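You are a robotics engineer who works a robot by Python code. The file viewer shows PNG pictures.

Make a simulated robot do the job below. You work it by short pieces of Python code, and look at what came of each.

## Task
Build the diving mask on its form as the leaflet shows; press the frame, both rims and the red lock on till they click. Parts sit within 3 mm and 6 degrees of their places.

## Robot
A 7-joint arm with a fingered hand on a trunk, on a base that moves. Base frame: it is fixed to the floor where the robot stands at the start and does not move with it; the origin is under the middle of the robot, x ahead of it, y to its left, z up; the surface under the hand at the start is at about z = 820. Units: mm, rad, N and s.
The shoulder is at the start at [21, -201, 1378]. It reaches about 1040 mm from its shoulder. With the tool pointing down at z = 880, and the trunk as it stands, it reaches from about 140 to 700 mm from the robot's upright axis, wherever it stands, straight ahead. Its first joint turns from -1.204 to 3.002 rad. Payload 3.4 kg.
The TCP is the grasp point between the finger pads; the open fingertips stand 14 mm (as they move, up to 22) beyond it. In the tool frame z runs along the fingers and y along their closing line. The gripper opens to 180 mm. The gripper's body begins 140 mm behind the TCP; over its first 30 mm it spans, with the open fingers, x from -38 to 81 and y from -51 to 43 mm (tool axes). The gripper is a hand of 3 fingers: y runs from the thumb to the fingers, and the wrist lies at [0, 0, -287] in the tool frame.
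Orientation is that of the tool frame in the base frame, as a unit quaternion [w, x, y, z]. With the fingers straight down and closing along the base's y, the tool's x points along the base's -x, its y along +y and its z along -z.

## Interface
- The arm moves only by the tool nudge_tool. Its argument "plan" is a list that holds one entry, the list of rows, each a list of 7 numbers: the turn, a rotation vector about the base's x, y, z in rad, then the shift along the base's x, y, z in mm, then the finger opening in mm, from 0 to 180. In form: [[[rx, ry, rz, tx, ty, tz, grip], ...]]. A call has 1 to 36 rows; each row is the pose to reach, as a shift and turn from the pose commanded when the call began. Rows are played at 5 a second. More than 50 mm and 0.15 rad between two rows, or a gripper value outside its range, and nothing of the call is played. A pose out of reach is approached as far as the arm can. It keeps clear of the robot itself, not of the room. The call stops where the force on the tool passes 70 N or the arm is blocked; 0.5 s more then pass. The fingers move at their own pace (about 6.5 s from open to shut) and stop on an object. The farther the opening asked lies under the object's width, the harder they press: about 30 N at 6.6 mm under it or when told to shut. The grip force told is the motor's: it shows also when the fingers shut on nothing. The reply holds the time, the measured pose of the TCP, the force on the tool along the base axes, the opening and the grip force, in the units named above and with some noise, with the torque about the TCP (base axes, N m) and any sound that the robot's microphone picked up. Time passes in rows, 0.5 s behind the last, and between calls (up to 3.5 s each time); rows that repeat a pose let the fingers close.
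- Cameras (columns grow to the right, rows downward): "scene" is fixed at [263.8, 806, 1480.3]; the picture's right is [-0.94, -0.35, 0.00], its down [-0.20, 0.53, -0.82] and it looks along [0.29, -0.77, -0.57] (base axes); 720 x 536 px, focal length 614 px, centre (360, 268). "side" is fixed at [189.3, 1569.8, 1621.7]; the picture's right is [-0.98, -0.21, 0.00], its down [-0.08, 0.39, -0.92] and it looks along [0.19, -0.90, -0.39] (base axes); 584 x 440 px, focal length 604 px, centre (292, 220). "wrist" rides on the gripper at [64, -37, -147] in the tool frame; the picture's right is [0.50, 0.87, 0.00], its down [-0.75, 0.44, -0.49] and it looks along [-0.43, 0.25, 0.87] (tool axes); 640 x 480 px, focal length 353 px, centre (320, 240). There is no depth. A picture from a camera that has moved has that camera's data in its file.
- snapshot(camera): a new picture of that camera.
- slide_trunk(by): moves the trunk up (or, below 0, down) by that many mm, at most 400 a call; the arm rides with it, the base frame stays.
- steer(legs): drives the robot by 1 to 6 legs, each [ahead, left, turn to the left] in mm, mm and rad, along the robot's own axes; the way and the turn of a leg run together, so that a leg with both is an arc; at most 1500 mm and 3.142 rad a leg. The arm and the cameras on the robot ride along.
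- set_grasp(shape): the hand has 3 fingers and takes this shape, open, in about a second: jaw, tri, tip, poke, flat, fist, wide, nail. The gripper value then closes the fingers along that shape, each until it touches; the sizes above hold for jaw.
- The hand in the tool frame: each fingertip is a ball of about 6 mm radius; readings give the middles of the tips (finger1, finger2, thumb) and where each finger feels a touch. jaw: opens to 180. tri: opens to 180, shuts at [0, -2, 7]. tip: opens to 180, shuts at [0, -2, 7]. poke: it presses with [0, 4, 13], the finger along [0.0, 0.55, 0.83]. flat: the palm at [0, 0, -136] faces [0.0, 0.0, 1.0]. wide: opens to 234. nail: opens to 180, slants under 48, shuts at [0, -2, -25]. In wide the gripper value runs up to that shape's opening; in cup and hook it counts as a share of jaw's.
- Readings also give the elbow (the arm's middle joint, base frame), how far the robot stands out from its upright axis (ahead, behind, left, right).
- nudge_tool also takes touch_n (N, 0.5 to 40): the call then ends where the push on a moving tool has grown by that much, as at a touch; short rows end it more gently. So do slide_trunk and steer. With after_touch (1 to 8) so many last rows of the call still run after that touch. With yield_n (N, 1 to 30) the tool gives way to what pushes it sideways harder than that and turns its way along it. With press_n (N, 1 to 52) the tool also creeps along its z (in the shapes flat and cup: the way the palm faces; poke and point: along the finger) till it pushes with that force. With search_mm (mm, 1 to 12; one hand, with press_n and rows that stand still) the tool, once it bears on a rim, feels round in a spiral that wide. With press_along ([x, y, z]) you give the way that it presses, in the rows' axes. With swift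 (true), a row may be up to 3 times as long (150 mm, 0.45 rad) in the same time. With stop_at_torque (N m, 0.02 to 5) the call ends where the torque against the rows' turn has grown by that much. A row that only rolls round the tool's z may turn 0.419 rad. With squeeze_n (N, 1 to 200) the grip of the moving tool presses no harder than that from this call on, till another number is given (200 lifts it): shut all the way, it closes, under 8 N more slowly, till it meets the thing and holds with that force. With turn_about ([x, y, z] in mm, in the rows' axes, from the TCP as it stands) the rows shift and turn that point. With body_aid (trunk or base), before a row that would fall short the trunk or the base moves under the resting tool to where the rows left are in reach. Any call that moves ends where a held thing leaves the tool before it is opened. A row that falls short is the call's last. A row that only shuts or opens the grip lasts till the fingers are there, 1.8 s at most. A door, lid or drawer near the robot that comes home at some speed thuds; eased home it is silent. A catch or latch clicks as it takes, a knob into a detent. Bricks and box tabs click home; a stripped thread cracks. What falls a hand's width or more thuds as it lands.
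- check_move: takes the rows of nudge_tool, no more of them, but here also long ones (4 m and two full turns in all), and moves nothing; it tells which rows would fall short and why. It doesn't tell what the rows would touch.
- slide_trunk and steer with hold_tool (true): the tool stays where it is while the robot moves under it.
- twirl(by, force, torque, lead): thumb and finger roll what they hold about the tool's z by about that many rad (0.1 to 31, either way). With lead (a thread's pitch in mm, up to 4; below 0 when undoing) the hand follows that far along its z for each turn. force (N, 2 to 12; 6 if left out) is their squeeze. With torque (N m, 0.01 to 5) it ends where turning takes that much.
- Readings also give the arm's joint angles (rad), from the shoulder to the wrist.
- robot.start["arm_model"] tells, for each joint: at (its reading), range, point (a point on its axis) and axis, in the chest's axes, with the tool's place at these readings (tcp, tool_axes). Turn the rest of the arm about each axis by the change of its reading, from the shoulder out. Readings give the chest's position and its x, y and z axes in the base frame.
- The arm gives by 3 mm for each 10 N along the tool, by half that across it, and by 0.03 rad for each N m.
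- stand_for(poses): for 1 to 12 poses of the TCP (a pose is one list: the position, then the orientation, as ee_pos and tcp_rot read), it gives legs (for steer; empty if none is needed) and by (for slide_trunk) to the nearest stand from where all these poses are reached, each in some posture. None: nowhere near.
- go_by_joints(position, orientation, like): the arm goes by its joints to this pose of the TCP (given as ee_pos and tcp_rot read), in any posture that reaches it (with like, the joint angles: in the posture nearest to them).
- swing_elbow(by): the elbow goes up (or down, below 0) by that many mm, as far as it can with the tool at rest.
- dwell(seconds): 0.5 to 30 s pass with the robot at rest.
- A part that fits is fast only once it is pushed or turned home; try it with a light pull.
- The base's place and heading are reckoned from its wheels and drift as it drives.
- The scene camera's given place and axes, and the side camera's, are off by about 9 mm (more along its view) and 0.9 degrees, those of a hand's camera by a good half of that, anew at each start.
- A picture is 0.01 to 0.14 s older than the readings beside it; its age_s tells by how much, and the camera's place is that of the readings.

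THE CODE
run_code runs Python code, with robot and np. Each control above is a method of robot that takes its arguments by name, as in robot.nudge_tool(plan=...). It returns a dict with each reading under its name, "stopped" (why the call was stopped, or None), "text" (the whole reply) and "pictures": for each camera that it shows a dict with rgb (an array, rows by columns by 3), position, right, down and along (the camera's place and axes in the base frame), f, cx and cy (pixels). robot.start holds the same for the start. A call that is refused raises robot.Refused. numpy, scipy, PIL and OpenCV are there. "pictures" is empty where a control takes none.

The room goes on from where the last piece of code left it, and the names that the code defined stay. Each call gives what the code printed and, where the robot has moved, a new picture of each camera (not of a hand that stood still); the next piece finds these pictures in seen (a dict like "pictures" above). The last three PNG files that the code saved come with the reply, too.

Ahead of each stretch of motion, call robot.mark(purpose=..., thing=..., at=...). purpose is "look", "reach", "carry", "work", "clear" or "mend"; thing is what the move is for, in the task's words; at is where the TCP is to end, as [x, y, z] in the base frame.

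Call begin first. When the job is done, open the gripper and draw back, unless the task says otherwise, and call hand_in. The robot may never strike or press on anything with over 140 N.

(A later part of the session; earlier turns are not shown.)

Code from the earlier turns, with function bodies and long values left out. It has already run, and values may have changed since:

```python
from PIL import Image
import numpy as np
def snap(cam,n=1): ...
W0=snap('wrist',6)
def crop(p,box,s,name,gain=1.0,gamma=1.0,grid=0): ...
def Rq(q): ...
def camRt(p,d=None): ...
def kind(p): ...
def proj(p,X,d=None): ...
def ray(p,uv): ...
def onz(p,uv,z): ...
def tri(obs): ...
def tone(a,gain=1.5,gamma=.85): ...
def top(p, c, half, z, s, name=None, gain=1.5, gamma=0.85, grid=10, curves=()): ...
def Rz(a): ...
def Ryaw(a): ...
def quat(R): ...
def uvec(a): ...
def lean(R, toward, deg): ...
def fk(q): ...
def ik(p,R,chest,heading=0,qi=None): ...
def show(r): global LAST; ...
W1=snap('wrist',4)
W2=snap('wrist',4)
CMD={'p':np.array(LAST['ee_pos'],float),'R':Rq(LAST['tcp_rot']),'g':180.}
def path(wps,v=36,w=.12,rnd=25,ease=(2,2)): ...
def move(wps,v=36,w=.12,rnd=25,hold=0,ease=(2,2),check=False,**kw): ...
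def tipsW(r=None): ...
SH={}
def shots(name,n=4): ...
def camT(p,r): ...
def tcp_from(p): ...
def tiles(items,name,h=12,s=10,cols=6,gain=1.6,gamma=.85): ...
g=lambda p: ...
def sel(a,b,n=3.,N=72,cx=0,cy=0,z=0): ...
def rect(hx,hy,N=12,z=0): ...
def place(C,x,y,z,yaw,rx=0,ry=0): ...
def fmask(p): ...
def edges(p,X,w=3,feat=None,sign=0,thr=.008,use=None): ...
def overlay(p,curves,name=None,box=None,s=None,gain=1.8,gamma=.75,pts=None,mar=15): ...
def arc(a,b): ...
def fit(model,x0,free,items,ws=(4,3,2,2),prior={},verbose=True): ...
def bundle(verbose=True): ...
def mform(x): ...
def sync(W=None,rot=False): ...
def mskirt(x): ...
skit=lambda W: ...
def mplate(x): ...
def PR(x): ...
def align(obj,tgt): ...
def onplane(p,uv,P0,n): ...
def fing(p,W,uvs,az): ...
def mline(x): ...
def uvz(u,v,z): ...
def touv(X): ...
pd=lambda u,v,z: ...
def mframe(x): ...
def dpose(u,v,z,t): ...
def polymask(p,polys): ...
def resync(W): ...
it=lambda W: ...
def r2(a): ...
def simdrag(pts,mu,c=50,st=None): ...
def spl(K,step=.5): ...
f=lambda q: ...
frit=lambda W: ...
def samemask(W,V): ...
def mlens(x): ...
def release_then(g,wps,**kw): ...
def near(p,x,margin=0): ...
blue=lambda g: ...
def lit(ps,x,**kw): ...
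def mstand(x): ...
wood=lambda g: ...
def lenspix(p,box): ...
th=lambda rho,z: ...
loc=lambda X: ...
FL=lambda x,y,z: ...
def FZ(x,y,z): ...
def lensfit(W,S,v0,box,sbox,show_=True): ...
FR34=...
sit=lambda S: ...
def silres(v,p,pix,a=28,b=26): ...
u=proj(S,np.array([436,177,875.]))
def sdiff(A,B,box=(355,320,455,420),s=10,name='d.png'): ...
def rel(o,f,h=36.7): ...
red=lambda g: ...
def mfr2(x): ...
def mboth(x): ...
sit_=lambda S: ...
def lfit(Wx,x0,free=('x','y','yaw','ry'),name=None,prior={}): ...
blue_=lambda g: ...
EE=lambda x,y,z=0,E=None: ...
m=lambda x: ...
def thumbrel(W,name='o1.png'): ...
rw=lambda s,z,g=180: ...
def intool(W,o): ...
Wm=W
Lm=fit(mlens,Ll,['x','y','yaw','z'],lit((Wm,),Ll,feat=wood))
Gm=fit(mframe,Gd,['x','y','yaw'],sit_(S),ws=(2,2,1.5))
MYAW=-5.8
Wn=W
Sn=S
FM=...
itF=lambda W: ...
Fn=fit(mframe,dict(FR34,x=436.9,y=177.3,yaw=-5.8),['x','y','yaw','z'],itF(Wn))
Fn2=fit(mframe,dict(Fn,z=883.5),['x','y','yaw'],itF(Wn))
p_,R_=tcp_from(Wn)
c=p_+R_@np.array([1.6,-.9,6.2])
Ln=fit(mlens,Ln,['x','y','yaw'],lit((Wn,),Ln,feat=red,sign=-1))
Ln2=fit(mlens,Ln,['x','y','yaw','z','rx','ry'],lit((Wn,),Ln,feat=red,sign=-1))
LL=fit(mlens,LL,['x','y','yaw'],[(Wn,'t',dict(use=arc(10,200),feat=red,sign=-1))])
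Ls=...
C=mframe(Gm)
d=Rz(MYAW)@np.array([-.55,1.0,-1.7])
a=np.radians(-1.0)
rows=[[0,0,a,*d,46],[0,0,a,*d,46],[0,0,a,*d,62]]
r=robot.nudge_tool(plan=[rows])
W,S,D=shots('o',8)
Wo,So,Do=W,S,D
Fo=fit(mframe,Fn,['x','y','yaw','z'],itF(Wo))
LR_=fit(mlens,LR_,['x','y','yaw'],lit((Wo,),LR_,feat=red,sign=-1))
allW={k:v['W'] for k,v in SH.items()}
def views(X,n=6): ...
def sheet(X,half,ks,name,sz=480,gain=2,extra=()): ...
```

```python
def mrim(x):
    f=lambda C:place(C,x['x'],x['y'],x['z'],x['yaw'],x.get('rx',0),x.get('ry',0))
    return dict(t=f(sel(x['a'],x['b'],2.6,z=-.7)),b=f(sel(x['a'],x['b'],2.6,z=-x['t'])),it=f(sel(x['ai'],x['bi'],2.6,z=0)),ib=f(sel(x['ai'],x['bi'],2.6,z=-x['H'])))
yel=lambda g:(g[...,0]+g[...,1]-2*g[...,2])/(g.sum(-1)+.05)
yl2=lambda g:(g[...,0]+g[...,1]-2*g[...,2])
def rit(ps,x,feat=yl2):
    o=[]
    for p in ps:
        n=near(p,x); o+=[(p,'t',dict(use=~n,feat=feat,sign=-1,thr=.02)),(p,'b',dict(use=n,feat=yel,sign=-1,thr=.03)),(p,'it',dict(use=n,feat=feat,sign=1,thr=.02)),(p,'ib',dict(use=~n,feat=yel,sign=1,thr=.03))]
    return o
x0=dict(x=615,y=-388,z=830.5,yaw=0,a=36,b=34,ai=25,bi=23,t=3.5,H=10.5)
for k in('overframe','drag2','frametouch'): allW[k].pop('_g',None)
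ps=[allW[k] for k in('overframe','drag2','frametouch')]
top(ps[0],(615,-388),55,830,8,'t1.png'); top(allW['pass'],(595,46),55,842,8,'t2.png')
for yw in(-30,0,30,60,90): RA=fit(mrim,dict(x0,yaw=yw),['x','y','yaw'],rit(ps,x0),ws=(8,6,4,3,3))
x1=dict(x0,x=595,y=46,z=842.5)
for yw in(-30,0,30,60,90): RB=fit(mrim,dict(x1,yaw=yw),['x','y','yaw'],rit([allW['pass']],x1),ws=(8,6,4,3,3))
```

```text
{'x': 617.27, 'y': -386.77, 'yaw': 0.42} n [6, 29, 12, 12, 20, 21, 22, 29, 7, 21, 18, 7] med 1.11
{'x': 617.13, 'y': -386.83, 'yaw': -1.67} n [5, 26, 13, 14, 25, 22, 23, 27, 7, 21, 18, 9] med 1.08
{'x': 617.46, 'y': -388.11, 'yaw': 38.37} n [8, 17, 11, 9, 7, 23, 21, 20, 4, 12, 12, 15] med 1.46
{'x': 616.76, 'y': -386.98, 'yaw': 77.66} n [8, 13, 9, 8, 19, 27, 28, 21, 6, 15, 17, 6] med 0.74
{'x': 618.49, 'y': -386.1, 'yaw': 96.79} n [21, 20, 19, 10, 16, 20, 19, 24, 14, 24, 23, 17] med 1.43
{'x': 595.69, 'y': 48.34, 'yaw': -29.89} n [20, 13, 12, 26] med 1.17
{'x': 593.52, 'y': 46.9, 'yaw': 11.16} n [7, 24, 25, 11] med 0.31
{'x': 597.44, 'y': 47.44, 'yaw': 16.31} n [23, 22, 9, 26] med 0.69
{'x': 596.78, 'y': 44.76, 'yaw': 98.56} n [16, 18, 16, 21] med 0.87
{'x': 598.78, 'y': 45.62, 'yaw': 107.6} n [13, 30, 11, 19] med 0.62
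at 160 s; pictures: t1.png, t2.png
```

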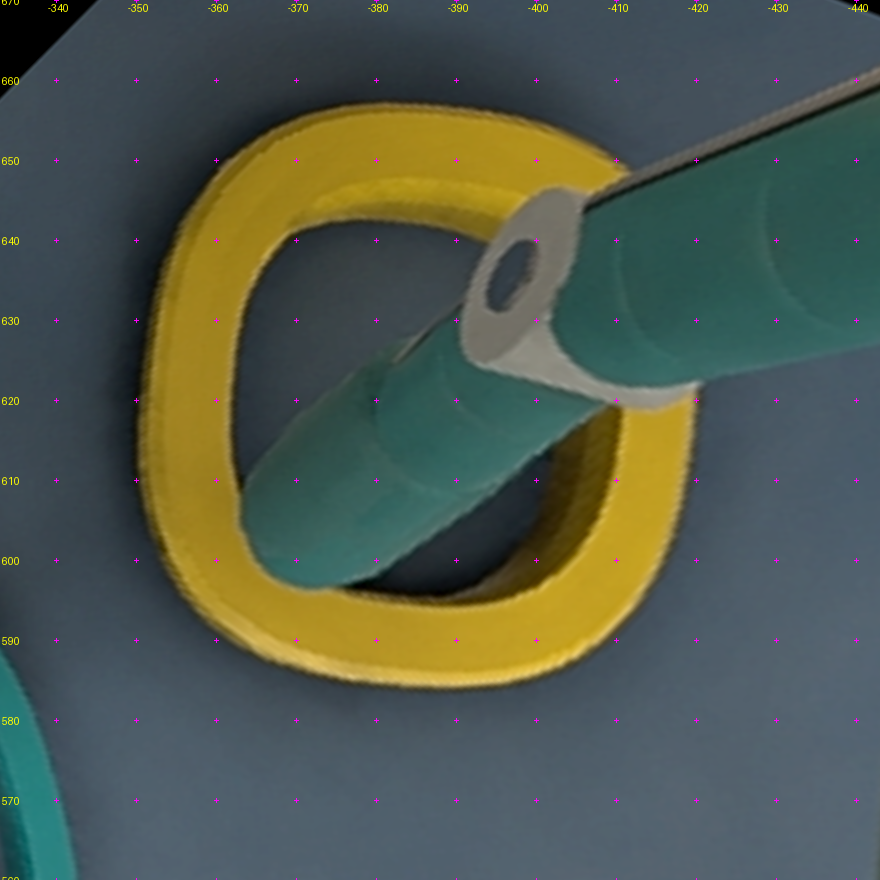

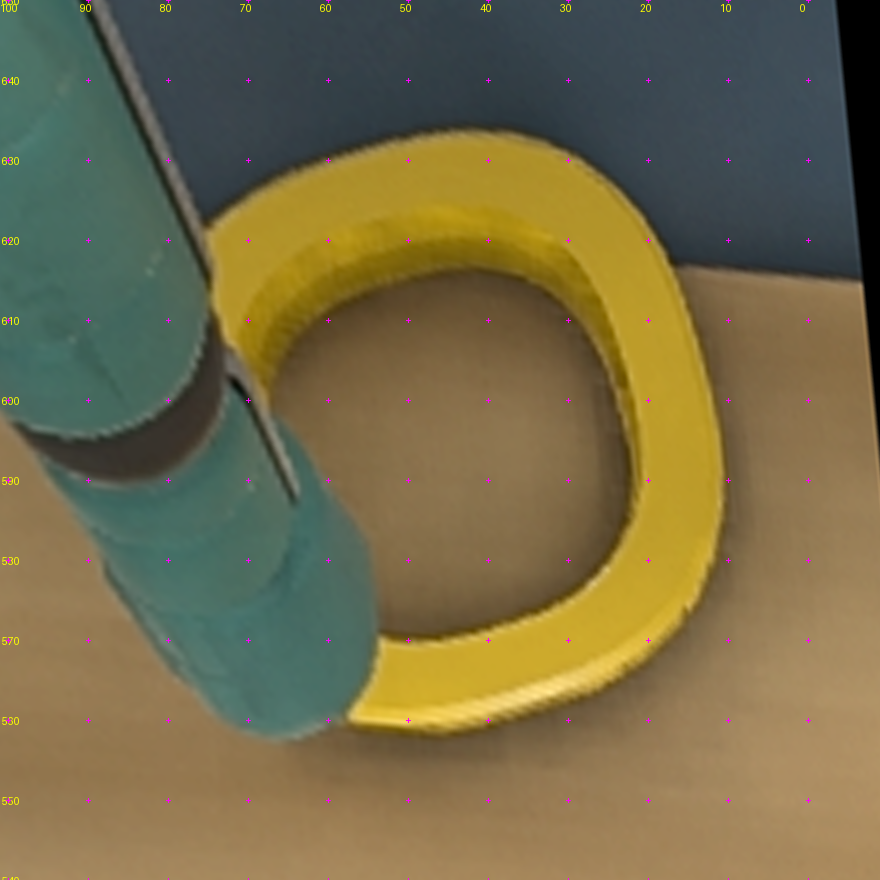

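```python
def mrim(x):
    f=lambda C:place(C,x['x'],x['y'],x['z'],x['yaw'],x.get('rx',0),x.get('ry',0)); d=x.get('d',2)
    return dict(t=f(sel(x['b']+d,x['b'],2.6,z=-1)),b=f(sel(x['b']+d,x['b'],2.6,z=-x['t'])),it=f(sel(x['bi']+d,x['bi'],2.6,z=0)),ib=f(sel(x['bb']+d,x['bb'],2.6,z=-x['H'])))
x0=dict(x=620.5,y=-385.3,z=830.5,yaw=81,a=36,b=34.2,bi=24.3,bb=23,t=3.5,H=10.5,d=2)
def ovr(ps,x,name,sz=640):
    C=mrim(x); ims=[overlay(p,list(C.values()),gain=1.6) for p in ps]; ims=[a.resize((sz,int(a.height*sz/a.width))) for a in ims]
    im=Image.new('RGB',(sz*len(ims),max(a.height for a in ims)))
    for i,a in enumerate(ims): im.paste(a,(sz*i,0))
    im.save(name)
RA=fit(mrim,x0,['x','y','yaw'],rit(ps[:1],x0),ws=(4,3,3))
RA=fit(mrim,RA,['x','y','yaw','b','bi','bb','d'],rit(ps[:1],RA),ws=(3,2,2))
RA2=fit(mrim,RA,['x','y','yaw','z'],rit(ps,RA),ws=(6,4,3,3))
RA3=fit(mrim,RA2,['x','y','yaw','H','t'],rit(ps[1:2],RA2),ws=(4,3,3))
ovr(ps,RA2,'A.png'); print(touv(np.array([RA2['x'],RA2['y'],830])))
pb=[allW['pass'],allW['W2'],So]
for yw in (14,104):
    for p in pb:
        x1=dict(RA,x=596,y=46,z=842.5,yaw=yw,d=2); x1=fit(mrim,x1,['x','y'],rit([p],x1),ws=(4,3),verbose=False); x1=fit(mrim,x1,['x','y','yaw','d','b','bi','bb'],rit([p],x1),ws=(3,2,2))
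        if yw==104 and p is pb[0]: RB=x1
ovr(pb,RB,'B.png')
```

```text
{'x': 620.47, 'y': -385.72, 'yaw': 84.91} n [30, 30, 16, 25] med 0.39
{'x': 620.51, 'y': -385.64, 'yaw': 84.48, 'b': 34.3, 'bi': 23.7, 'bb': 22.76, 'd': 1.99} n [30, 31, 17, 23] med 0.19
{'x': 619.25, 'y': -384.36, 'yaw': 81.81, 'z': 832.91} n [29, 31, 18, 24, 24, 21, 23, 27, 14, 23, 22, 14] med 0.75
{'x': 618.4, 'y': -384.05, 'yaw': 84.65, 'H': 9.94, 't': 3.95} n [23, 23, 25, 27] med 0.16
[ 651.5 -326.7  830. ]
{'x': 597.96, 'y': 46.8, 'yaw': 15.91, 'd': -0.22, 'b': 34.48, 'bi': 25.11, 'bb': 24.16} n [29, 18, 6, 25] med 0.22
{'x': 595.72, 'y': 45.35, 'yaw': 17.31, 'd': -1.87, 'b': 36.52, 'bi': 24.73, 'bb': 26.13} n [38, 34, 34, 32] med 0.17
{'x': 594.2, 'y': 47.0, 'yaw': 14.29, 'd': -0.42, 'b': 36.66, 'bi': 23.69, 'bb': 24.0} n [37, 30, 35, 35] med 0.19
{'x': 596.16, 'y': 46.04, 'yaw': 105.52, 'd': 2.42, 'b': 34.17, 'bi': 23.25, 'bb': 22.15} n [30, 19, 20, 26] med 0.19
{'x': 595.74, 'y': 45.33, 'yaw': 107.36, 'd': 1.87, 'b': 34.64, 'bi': 22.85, 'bb': 24.27} n [38, 34, 34, 32] med 0.18
{'x': 594.22, 'y': 47.01, 'yaw': 104.72, 'd': 0.37, 'b': 36.23, 'bi': 23.26, 'bb': 23.64} n [37, 31, 35, 35] med 0.2
at 160 s; pictures: A.png, B.png
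```

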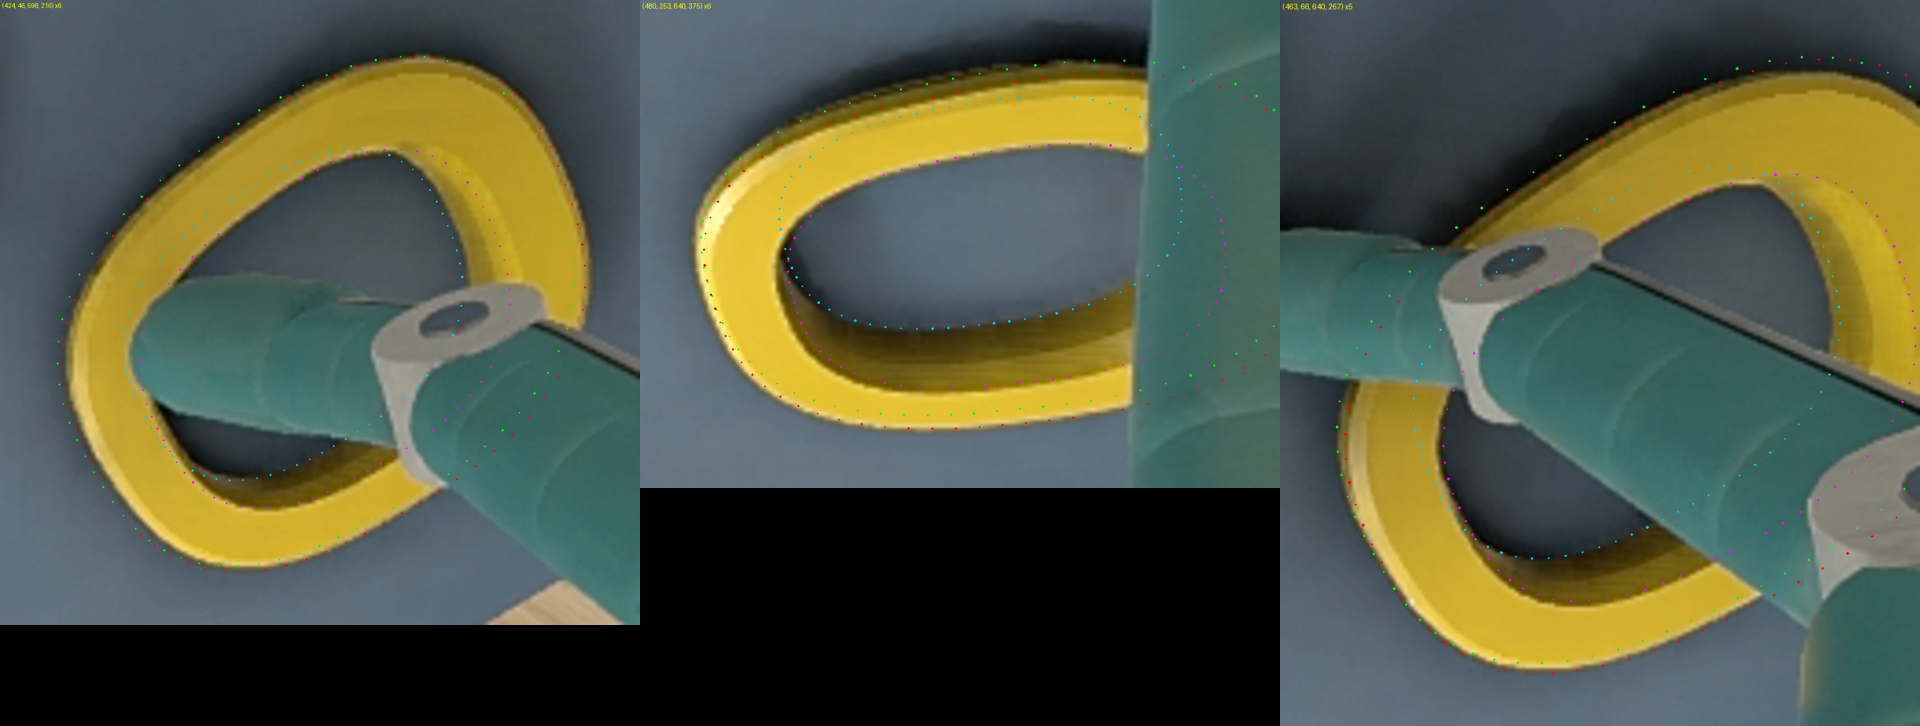

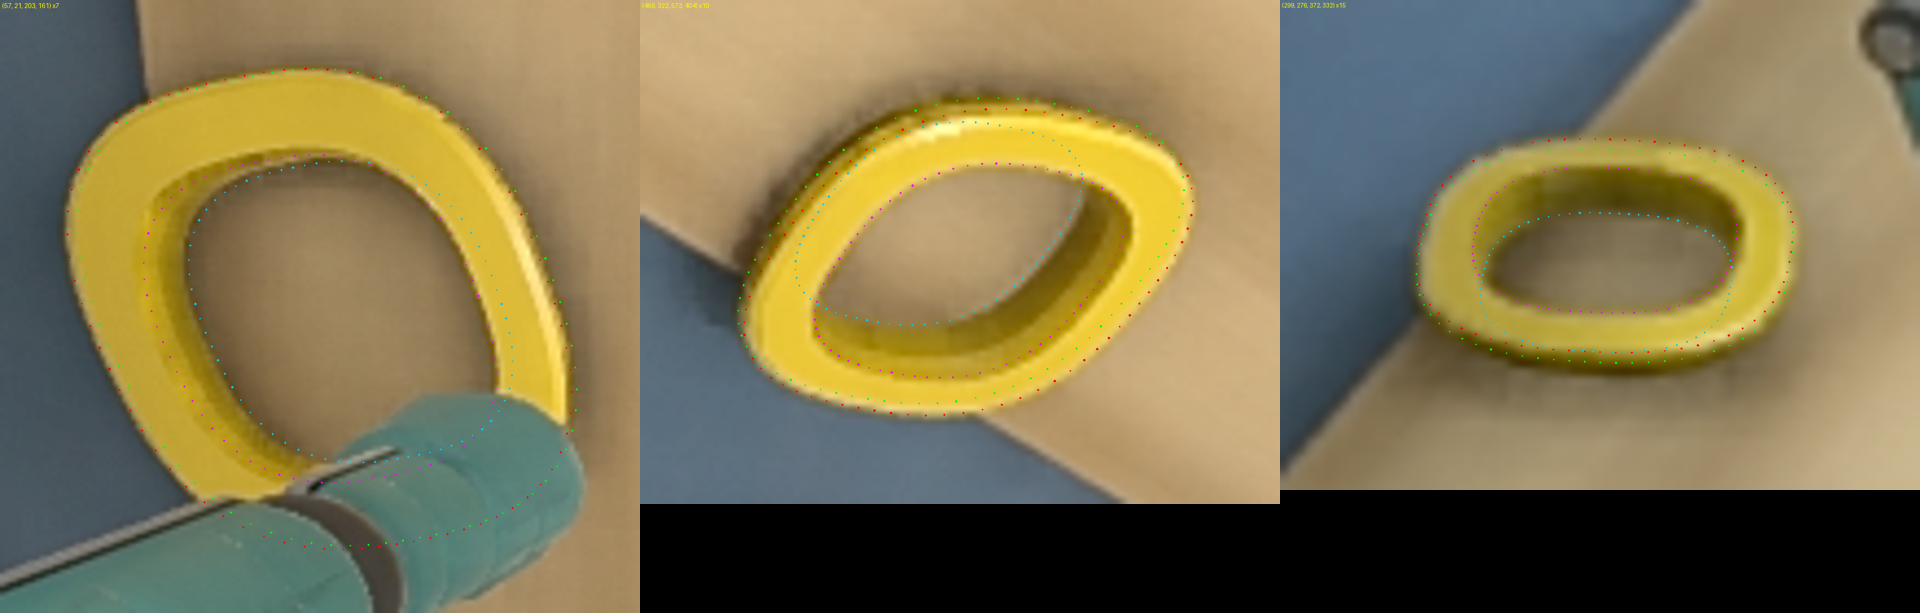

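```python
resync(Wo)
R=lean(Ryaw(106),16,.5); tgt=np.array([595.2,45.7,866])
robot.mark(purpose='reach',thing='first yellow rim',at=[595,46,848])
move([(CMD['p']+[6,-3,20],None,84),(np.array([585,52,900.]),R,84),(tgt,R,84)],v=32,rnd=22)
W,S,D=shots('p',8); Wp=W
RB=dict(RA,x=595.7,y=45.8,z=842.5,yaw=106,d=2,t=3.8)
RB=fit(mrim,RB,['x','y','yaw'],rit([Wp],RB),ws=(6,4,3,2)); print(intool(Wp,RB))
RB2=fit(mrim,RB,['x','y','yaw','b','d','bi','bb','H'],rit([Wp],RB),ws=(3,2,2)); print(intool(Wp,RB2),tcp_from(Wp)[0])
overlay(Wp,list(mrim(RB2).values()),'o1.png',gain=1.5)
```

```text
clock: 162.0
ee_pos: [595.4, 46.0, 867.2]
tcp_rot: [0.005, 0.798, -0.602, -0.004]
wrist_force: [0.2, 0.4, -0.5]
wrist_torque: [0.03, -0.02, 0.02]
finger_gap: 83.2
gripper_force: 0.1
shape: wide
fingertips: [[41.6, 24.3, 6.9], [-42.5, 23.7, 7.4], [0.4, -48.4, 6.9]]
joint angles: [1.36, 0.639, -1.452, 1.384, -1.754, 1.522, 0.463]
joints allow a turn about the tool's z of: [2.618, -3.316]
robot x, y, heading: [8.6, 186.1, 0.006]
err [0.2 0.3 1.2] [-0.04  0.23 -0.06]
{'x': 596.78, 'y': 47.17, 'yaw': 104.39} n [45, 26, 27, 41] med 0.44
(array([-0.07, -1.86, 23.88]), 'yaw', np.float64(-178.5), 'n', array([-0. ,  0.7]))
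{'x': 596.99, 'y': 47.05, 'yaw': 105.4, 'b': 34.32, 'd': 1.95, 'bi': 23.47, 'bb': 22.08, 'H': 7.92} n [45, 25, 27, 42] med 0.26
(array([ 0.1 , -2.04, 23.87]), 'yaw', np.float64(-179.5), 'n', array([-0. ,  0.7])) [595.30047438  46.67492093 866.3988928 ]
at 162 s; pictures: scene, wrist, side, o1.png
```

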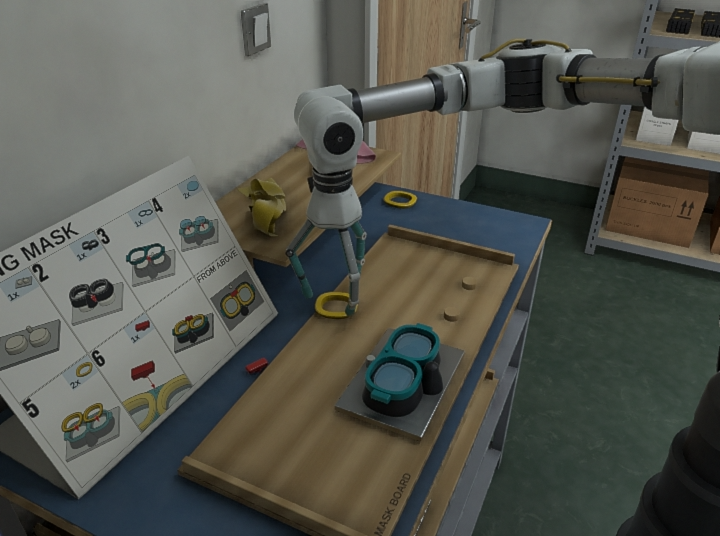

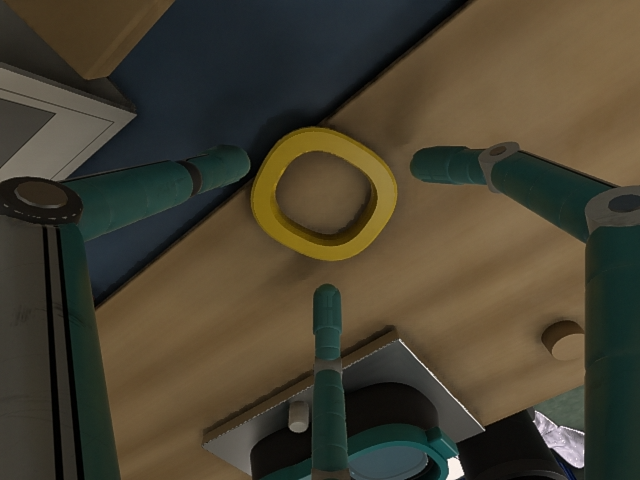

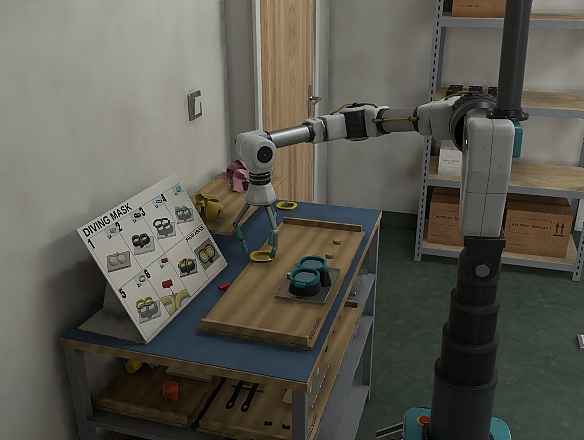

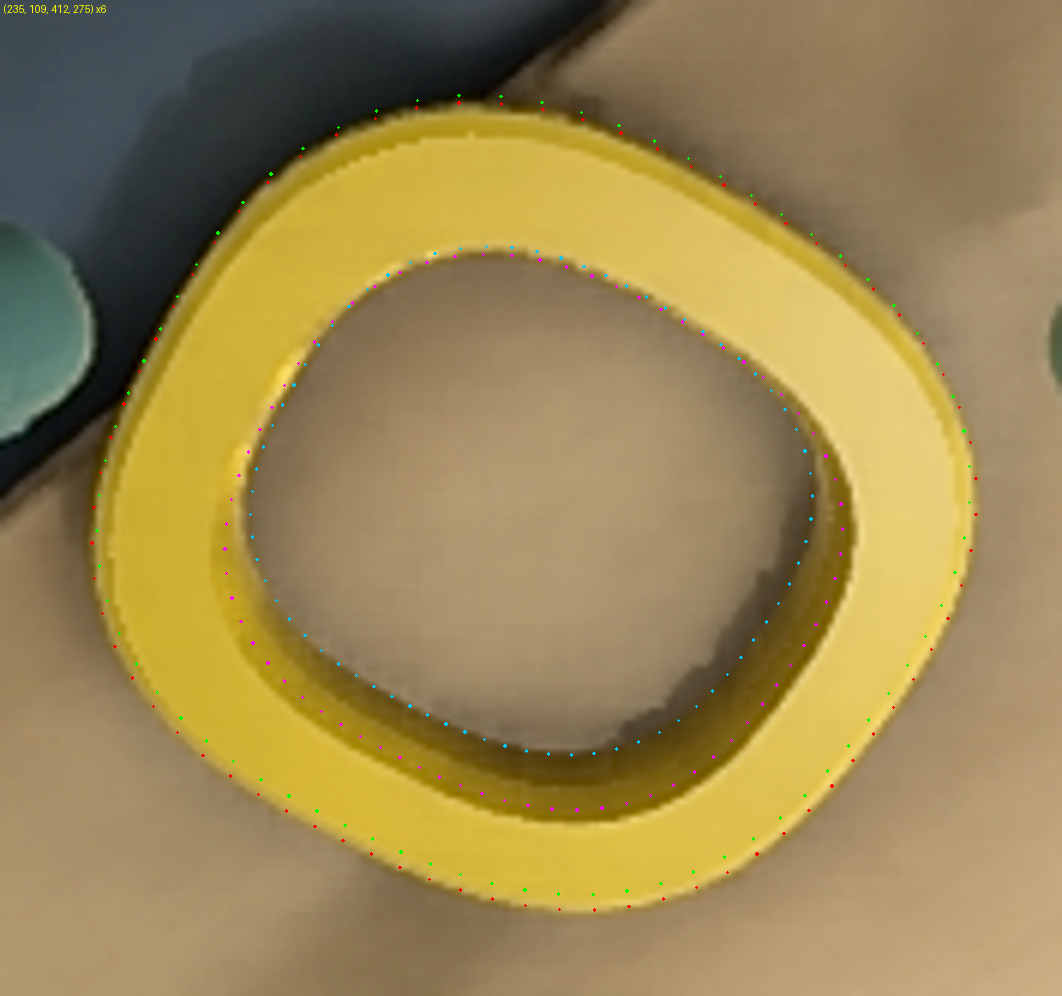

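```python
def rit2(p,x):
    n=near(p,x); return [(p,'t',dict(use=~n,feat=yl2,sign=-1,thr=.02)),(p,'b',dict(use=n,feat=yl2,sign=-1,thr=.03)),(p,'it',dict(use=n,feat=yl2,sign=1,thr=.02)),(p,'it',dict(use=~n,feat=red,sign=1,thr=.015))]
RB3=fit(mrim,dict(RB2,bi=24.2,H=10.5),['x','y','yaw','b','d','bi','t'],rit2(Wp,RB2),ws=(3,2,2)); print(intool(Wp,RB3))
c=intool(Wp,RB3)[0]
resync(Wp); print(CMD['p'])
R=Rz(-.5)@CMD['R']
tgt=CMD['p']+CMD['R']@np.array([c[0]-.3,c[1]+.3,0]); tgt[2]=847.8; print(tgt)
move([(tgt+[0,0,9],R,84),(tgt,R,79)],v=8,rnd=4,ease=(0,1))
W,S,D=shots('q',8); Wq=W
Rq_=fit(mrim,RB3,['x','y','yaw','z'],rit2(Wq,RB3),ws=(5,3,2)); print(intool(Wq,Rq_),tcp_from(Wq)[0])
overlay(Wq,list(mrim(Rq_).values()),'o1.png',box=(190,100,460,330),s=4,gain=1.5)
uu=proj(D,np.array([596,46,840.])); crop(D,(int(uu[0])-35,int(uu[1])-30,int(uu[0])+35,int(uu[1])+20),14,'d.png',1.8,.8)
```

```text
{'x': 596.4, 'y': 47.41, 'yaw': 105.85, 'b': 33.91, 'd': 2.11, 'bi': 24.19, 't': 5.42} n [44, 26, 26, 44] med 0.24
(array([-0.4 , -1.56, 23.88]), 'yaw', np.float64(-180.0), 'n', array([-0. ,  0.7]))
[595.30015813  46.12497364 866.53296427]
[596.3183556   47.14514667 847.8       ]
clock: 163.0
ee_pos: [597.0, 44.3, 846.9]
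tcp_rot: [0.004, 0.795, -0.606, -0.004]
wrist_force: [1.0, -0.4, 0.0]
wrist_torque: [0.0, 0.01, 0.0]
finger_gap: 78.2
gripper_force: 0.1
shape: wide
fingertips: [[39.2, 22.9, 6.8], [-39.0, 23.6, 6.9], [-0.3, -46.2, 7.2]]
joint angles: [1.335, 0.628, -1.459, 1.363, -1.77, 1.492, 0.463]
joints allow a turn about the tool's z of: [2.618, -3.316]
robot x, y, heading: [8.6, 186.1, 0.006]
err [ 0.7 -2.8 -0.9] [ 0.05  0.16 -0.13]
{'x': 597.19, 'y': 46.17, 'yaw': 105.31, 'z': 841.37} n [36, 27, 28, 42] med 0.25
(array([-0.39, -0.01,  4.34]), 'yaw', np.float64(-180.0), 'n', array([0. , 0.6])) [597.33875931  45.8056806  845.70989714]
at 163 s; pictures: scene, wrist, side, o1.png, d.png
```

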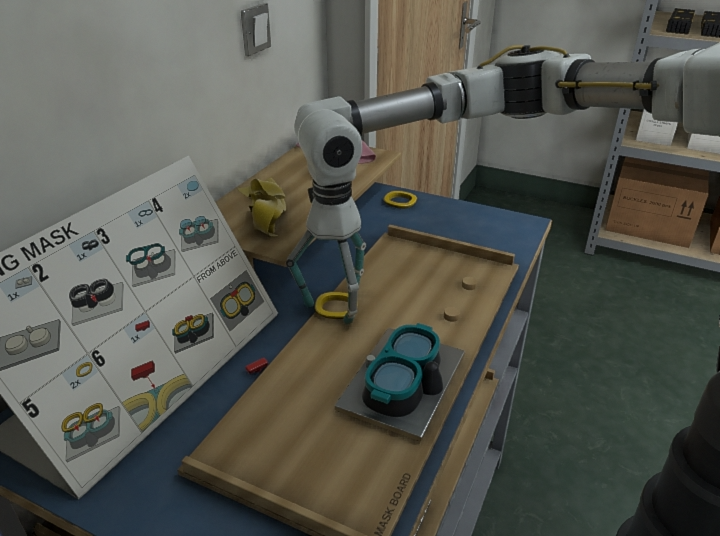

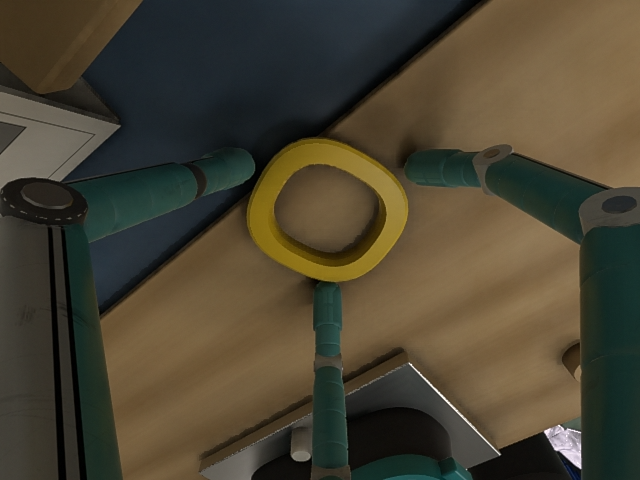

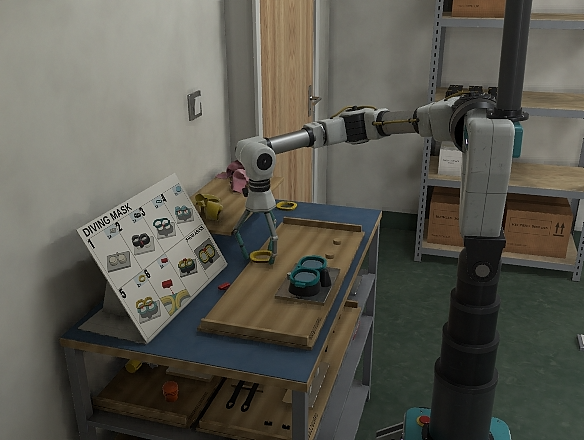

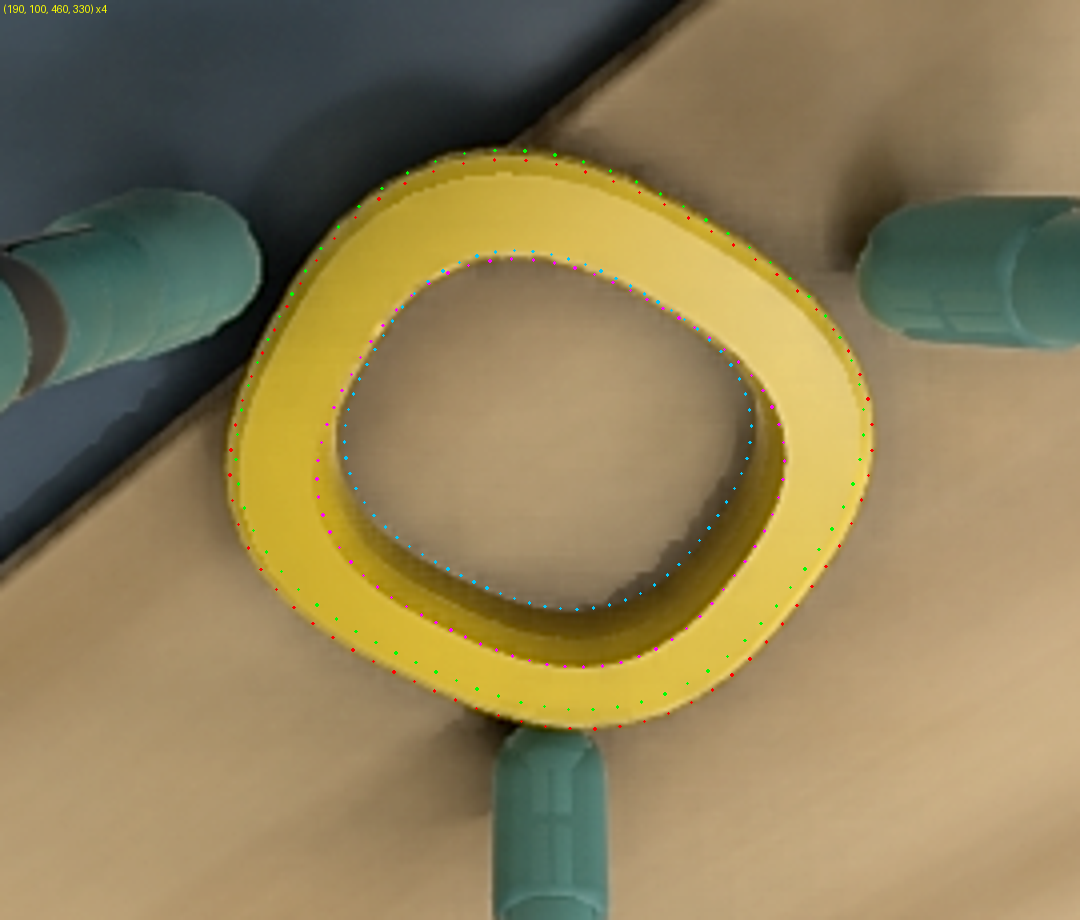

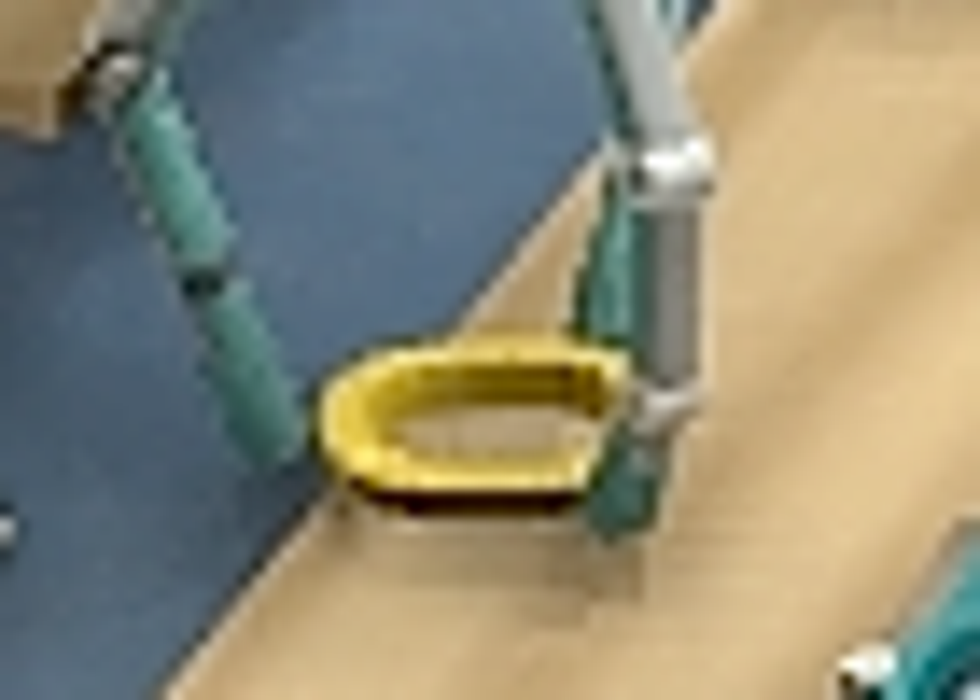

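```python
rows=[[0,0,0,-.4,.2,.9,79],[0,0,0,-.4,.2,.9,65]]
r=robot.nudge_tool(plan=[rows],squeeze_n=3); show(r); CMD['p']=CMD['p']+rows[-1][3:6]; CMD['g']=65
W,S,D=shots('r',8); Wr=W
Rr=fit(mrim,Rq_,['x','y','yaw','z'],rit2(Wr,Rq_),ws=(5,3,2)); print(intool(Wr,Rr),tcp_from(Wr)[0])
overlay(Wr,list(mrim(Rr).values()),'o1.png',box=(190,100,460,330),s=4,gain=1.5)
# nose geometry
obs=[(SH['b']['W'],(231,62)),(SH['g']['W'],(301,172)),(SH['n']['W'],(362,290))]
ims=[top(p,(400,181),30,880,8,gain=2.5) for p in (SH['g']['W'],SH['h']['W'],So)]
im=Image.new('RGB',(1440,480));[im.paste(a,(480*i,0)) for i,a in enumerate(ims)];im.save('t.png')
print([camRt(p)[1].round(0) for p in (SH['g']['W'],SH['h']['W'],So)])
```

```text
clock: 163.9
ee_pos: [595.6, 46.2, 847.7]
tcp_rot: [0.004, 0.795, -0.606, -0.004]
wrist_force: [1.2, 0.1, -0.3]
wrist_torque: [0.06, 0.04, 0.02]
finger_gap: 69.4
gripper_force: 3.3
shape: wide
fingertips: [[35.7, 19.8, 7.5], [-35.2, 20.8, 6.6], [-0.2, -40.6, 7.0]]
touch: [[30.5, 18.4, 7.8], [-31.3, 18.2, 6.5], [-0.3, -34.2, 6.6]]
joint angles: [1.335, 0.63, -1.459, 1.367, -1.77, 1.492, 0.466]
joints allow a turn about the tool's z of: [2.618, -3.316]
robot x, y, heading: [8.5, 186.1, 0.006]
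{'x': 596.08, 'y': 46.65, 'yaw': 105.49, 'z': 843.02} n [37, 20, 26, 39] med 0.25
(array([0.81, 0.97, 4.59]), 'yaw', np.float64(179.9), 'n', array([-0.1,  0.7])) [596.86221817  47.69589614 847.60680664]
[array([ 478.,  166., 1057.]), array([ 391.,  144., 1029.]), array([ 264.,  806., 1480.])]
at 164 s; pictures: scene, wrist, side, o1.png, t.png
```

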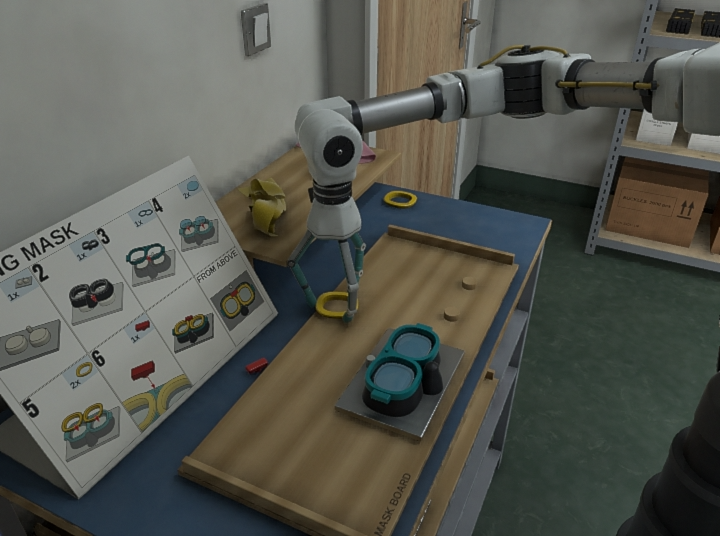

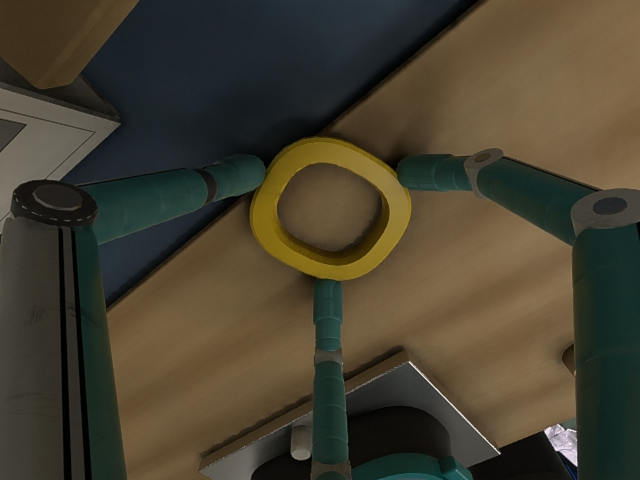

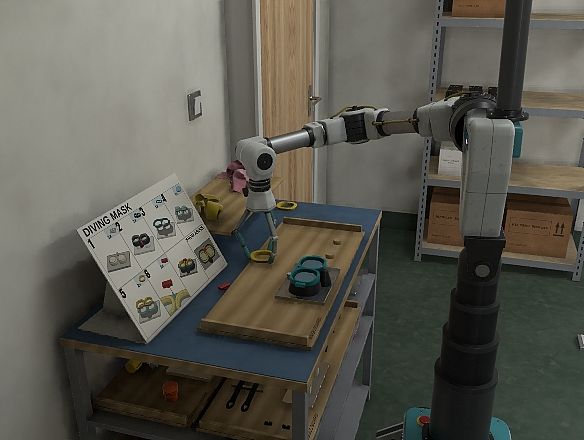

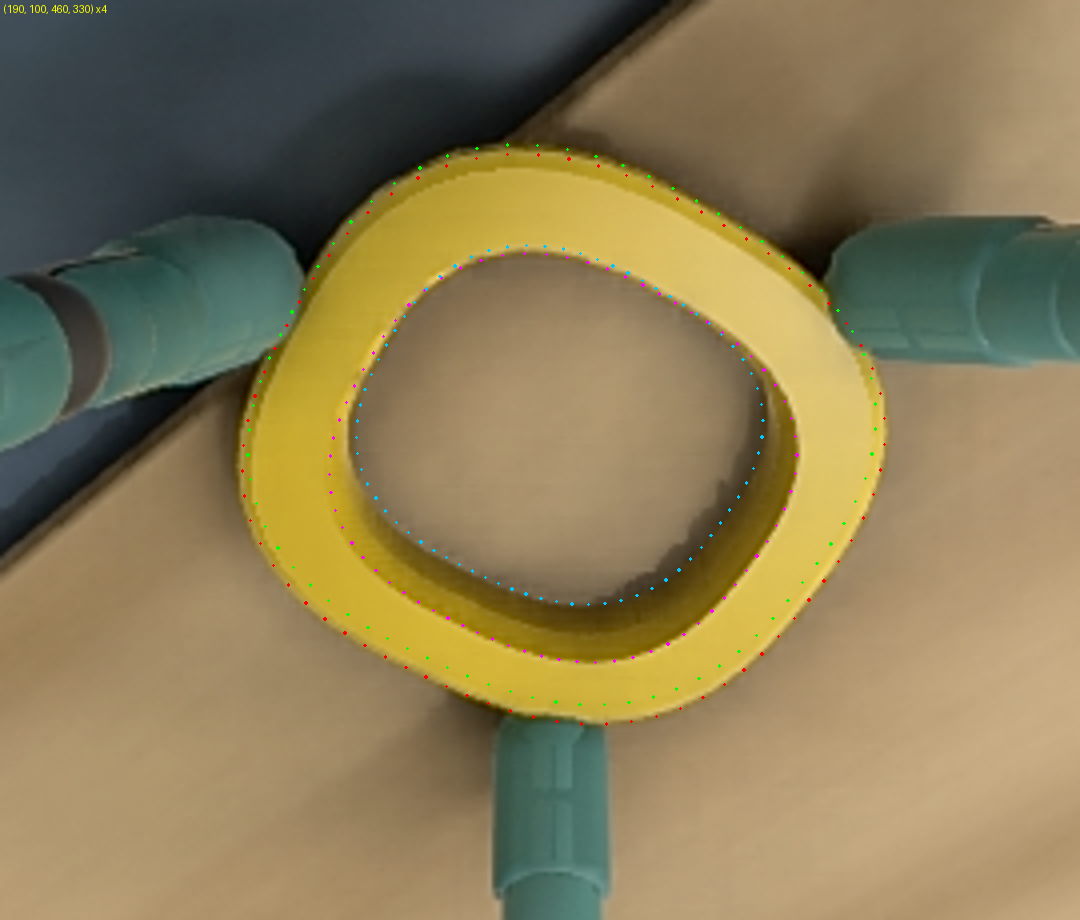

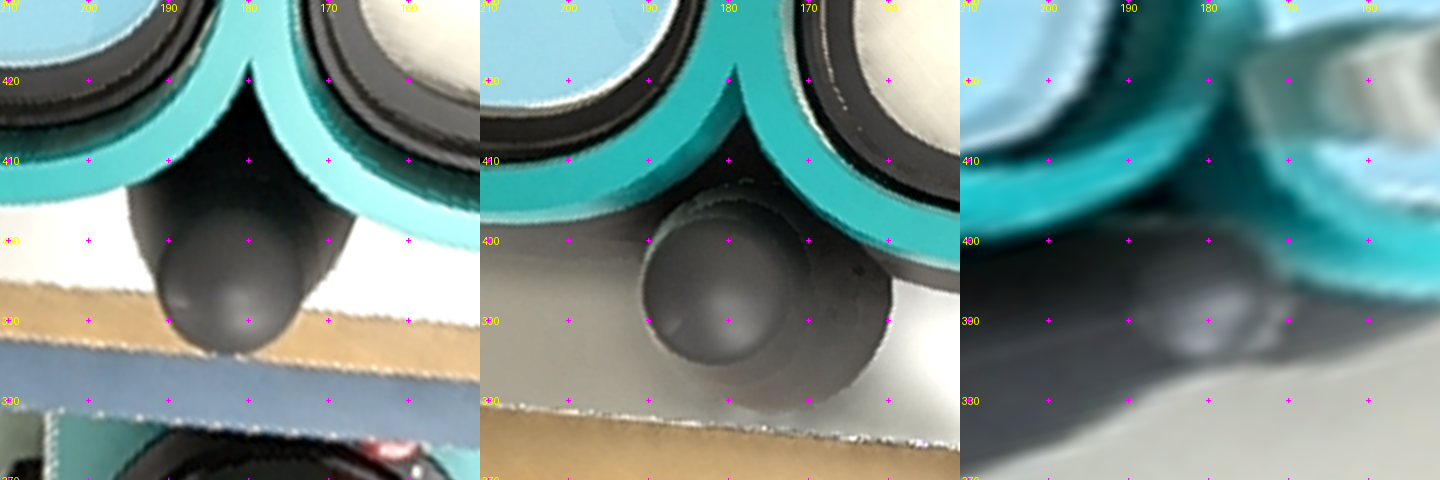

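```python
resync(Wr)
EL=np.array([440.3,213.9,883.5]); MYAW=-5.9
R=Rz(MYAW+180-105.5)@CMD['R']
tgt=EL-R@np.array([.8,1.0,0]); tgt[2]=902.5
robot.mark(purpose='carry',thing='first yellow rim',at=[*tgt[:2].round(1),896])
move([(CMD['p']+[-2,0,30],None,65),(np.array([510,140,912.]),Rz(42)@CMD['R'],65),(tgt+[0,0,8],R,65),(tgt,R,65)],v=36,w=.14,rnd=22,ease=(2,2))
W,S,D=shots('s',8); Ws=W
crop(W,(140,50,520,400),3.2,'w.png',1.8,.75)
crop(S,(int(u[0])-70,int(u[1])-90,int(u[0])+110,int(u[1])+60),6,'s.png',1.5,.8)
```

```text
clock: 166.9
ee_pos: [438.4, 213.9, 903.4]
tcp_rot: [0.006, 0.999, -0.051, -0.004]
wrist_force: [-0.2, -1.0, -0.2]
wrist_torque: [0.03, 0.02, 0.01]
finger_gap: 69.2
gripper_force: 2.9
shape: wide
fingertips: [[35.3, 20.6, 7.6], [-35.2, 20.8, 6.6], [-0.2, -40.6, 7.0]]
touch: [[30.8, 17.8, 7.3], [-31.0, 17.8, 6.5], [-0.3, -36.3, 6.8]]
joint angles: [1.422, 0.41, -1.529, 1.775, -1.733, 1.59, -0.105]
joints allow a turn about the tool's z of: [3.142, -2.793]
robot x, y, heading: [8.5, 186.1, 0.006]
err [-1.2 -1.1  0.9] [-0.17  0.44  0.05]
at 167 s; pictures: scene, wrist, side, w.png, s.png
```

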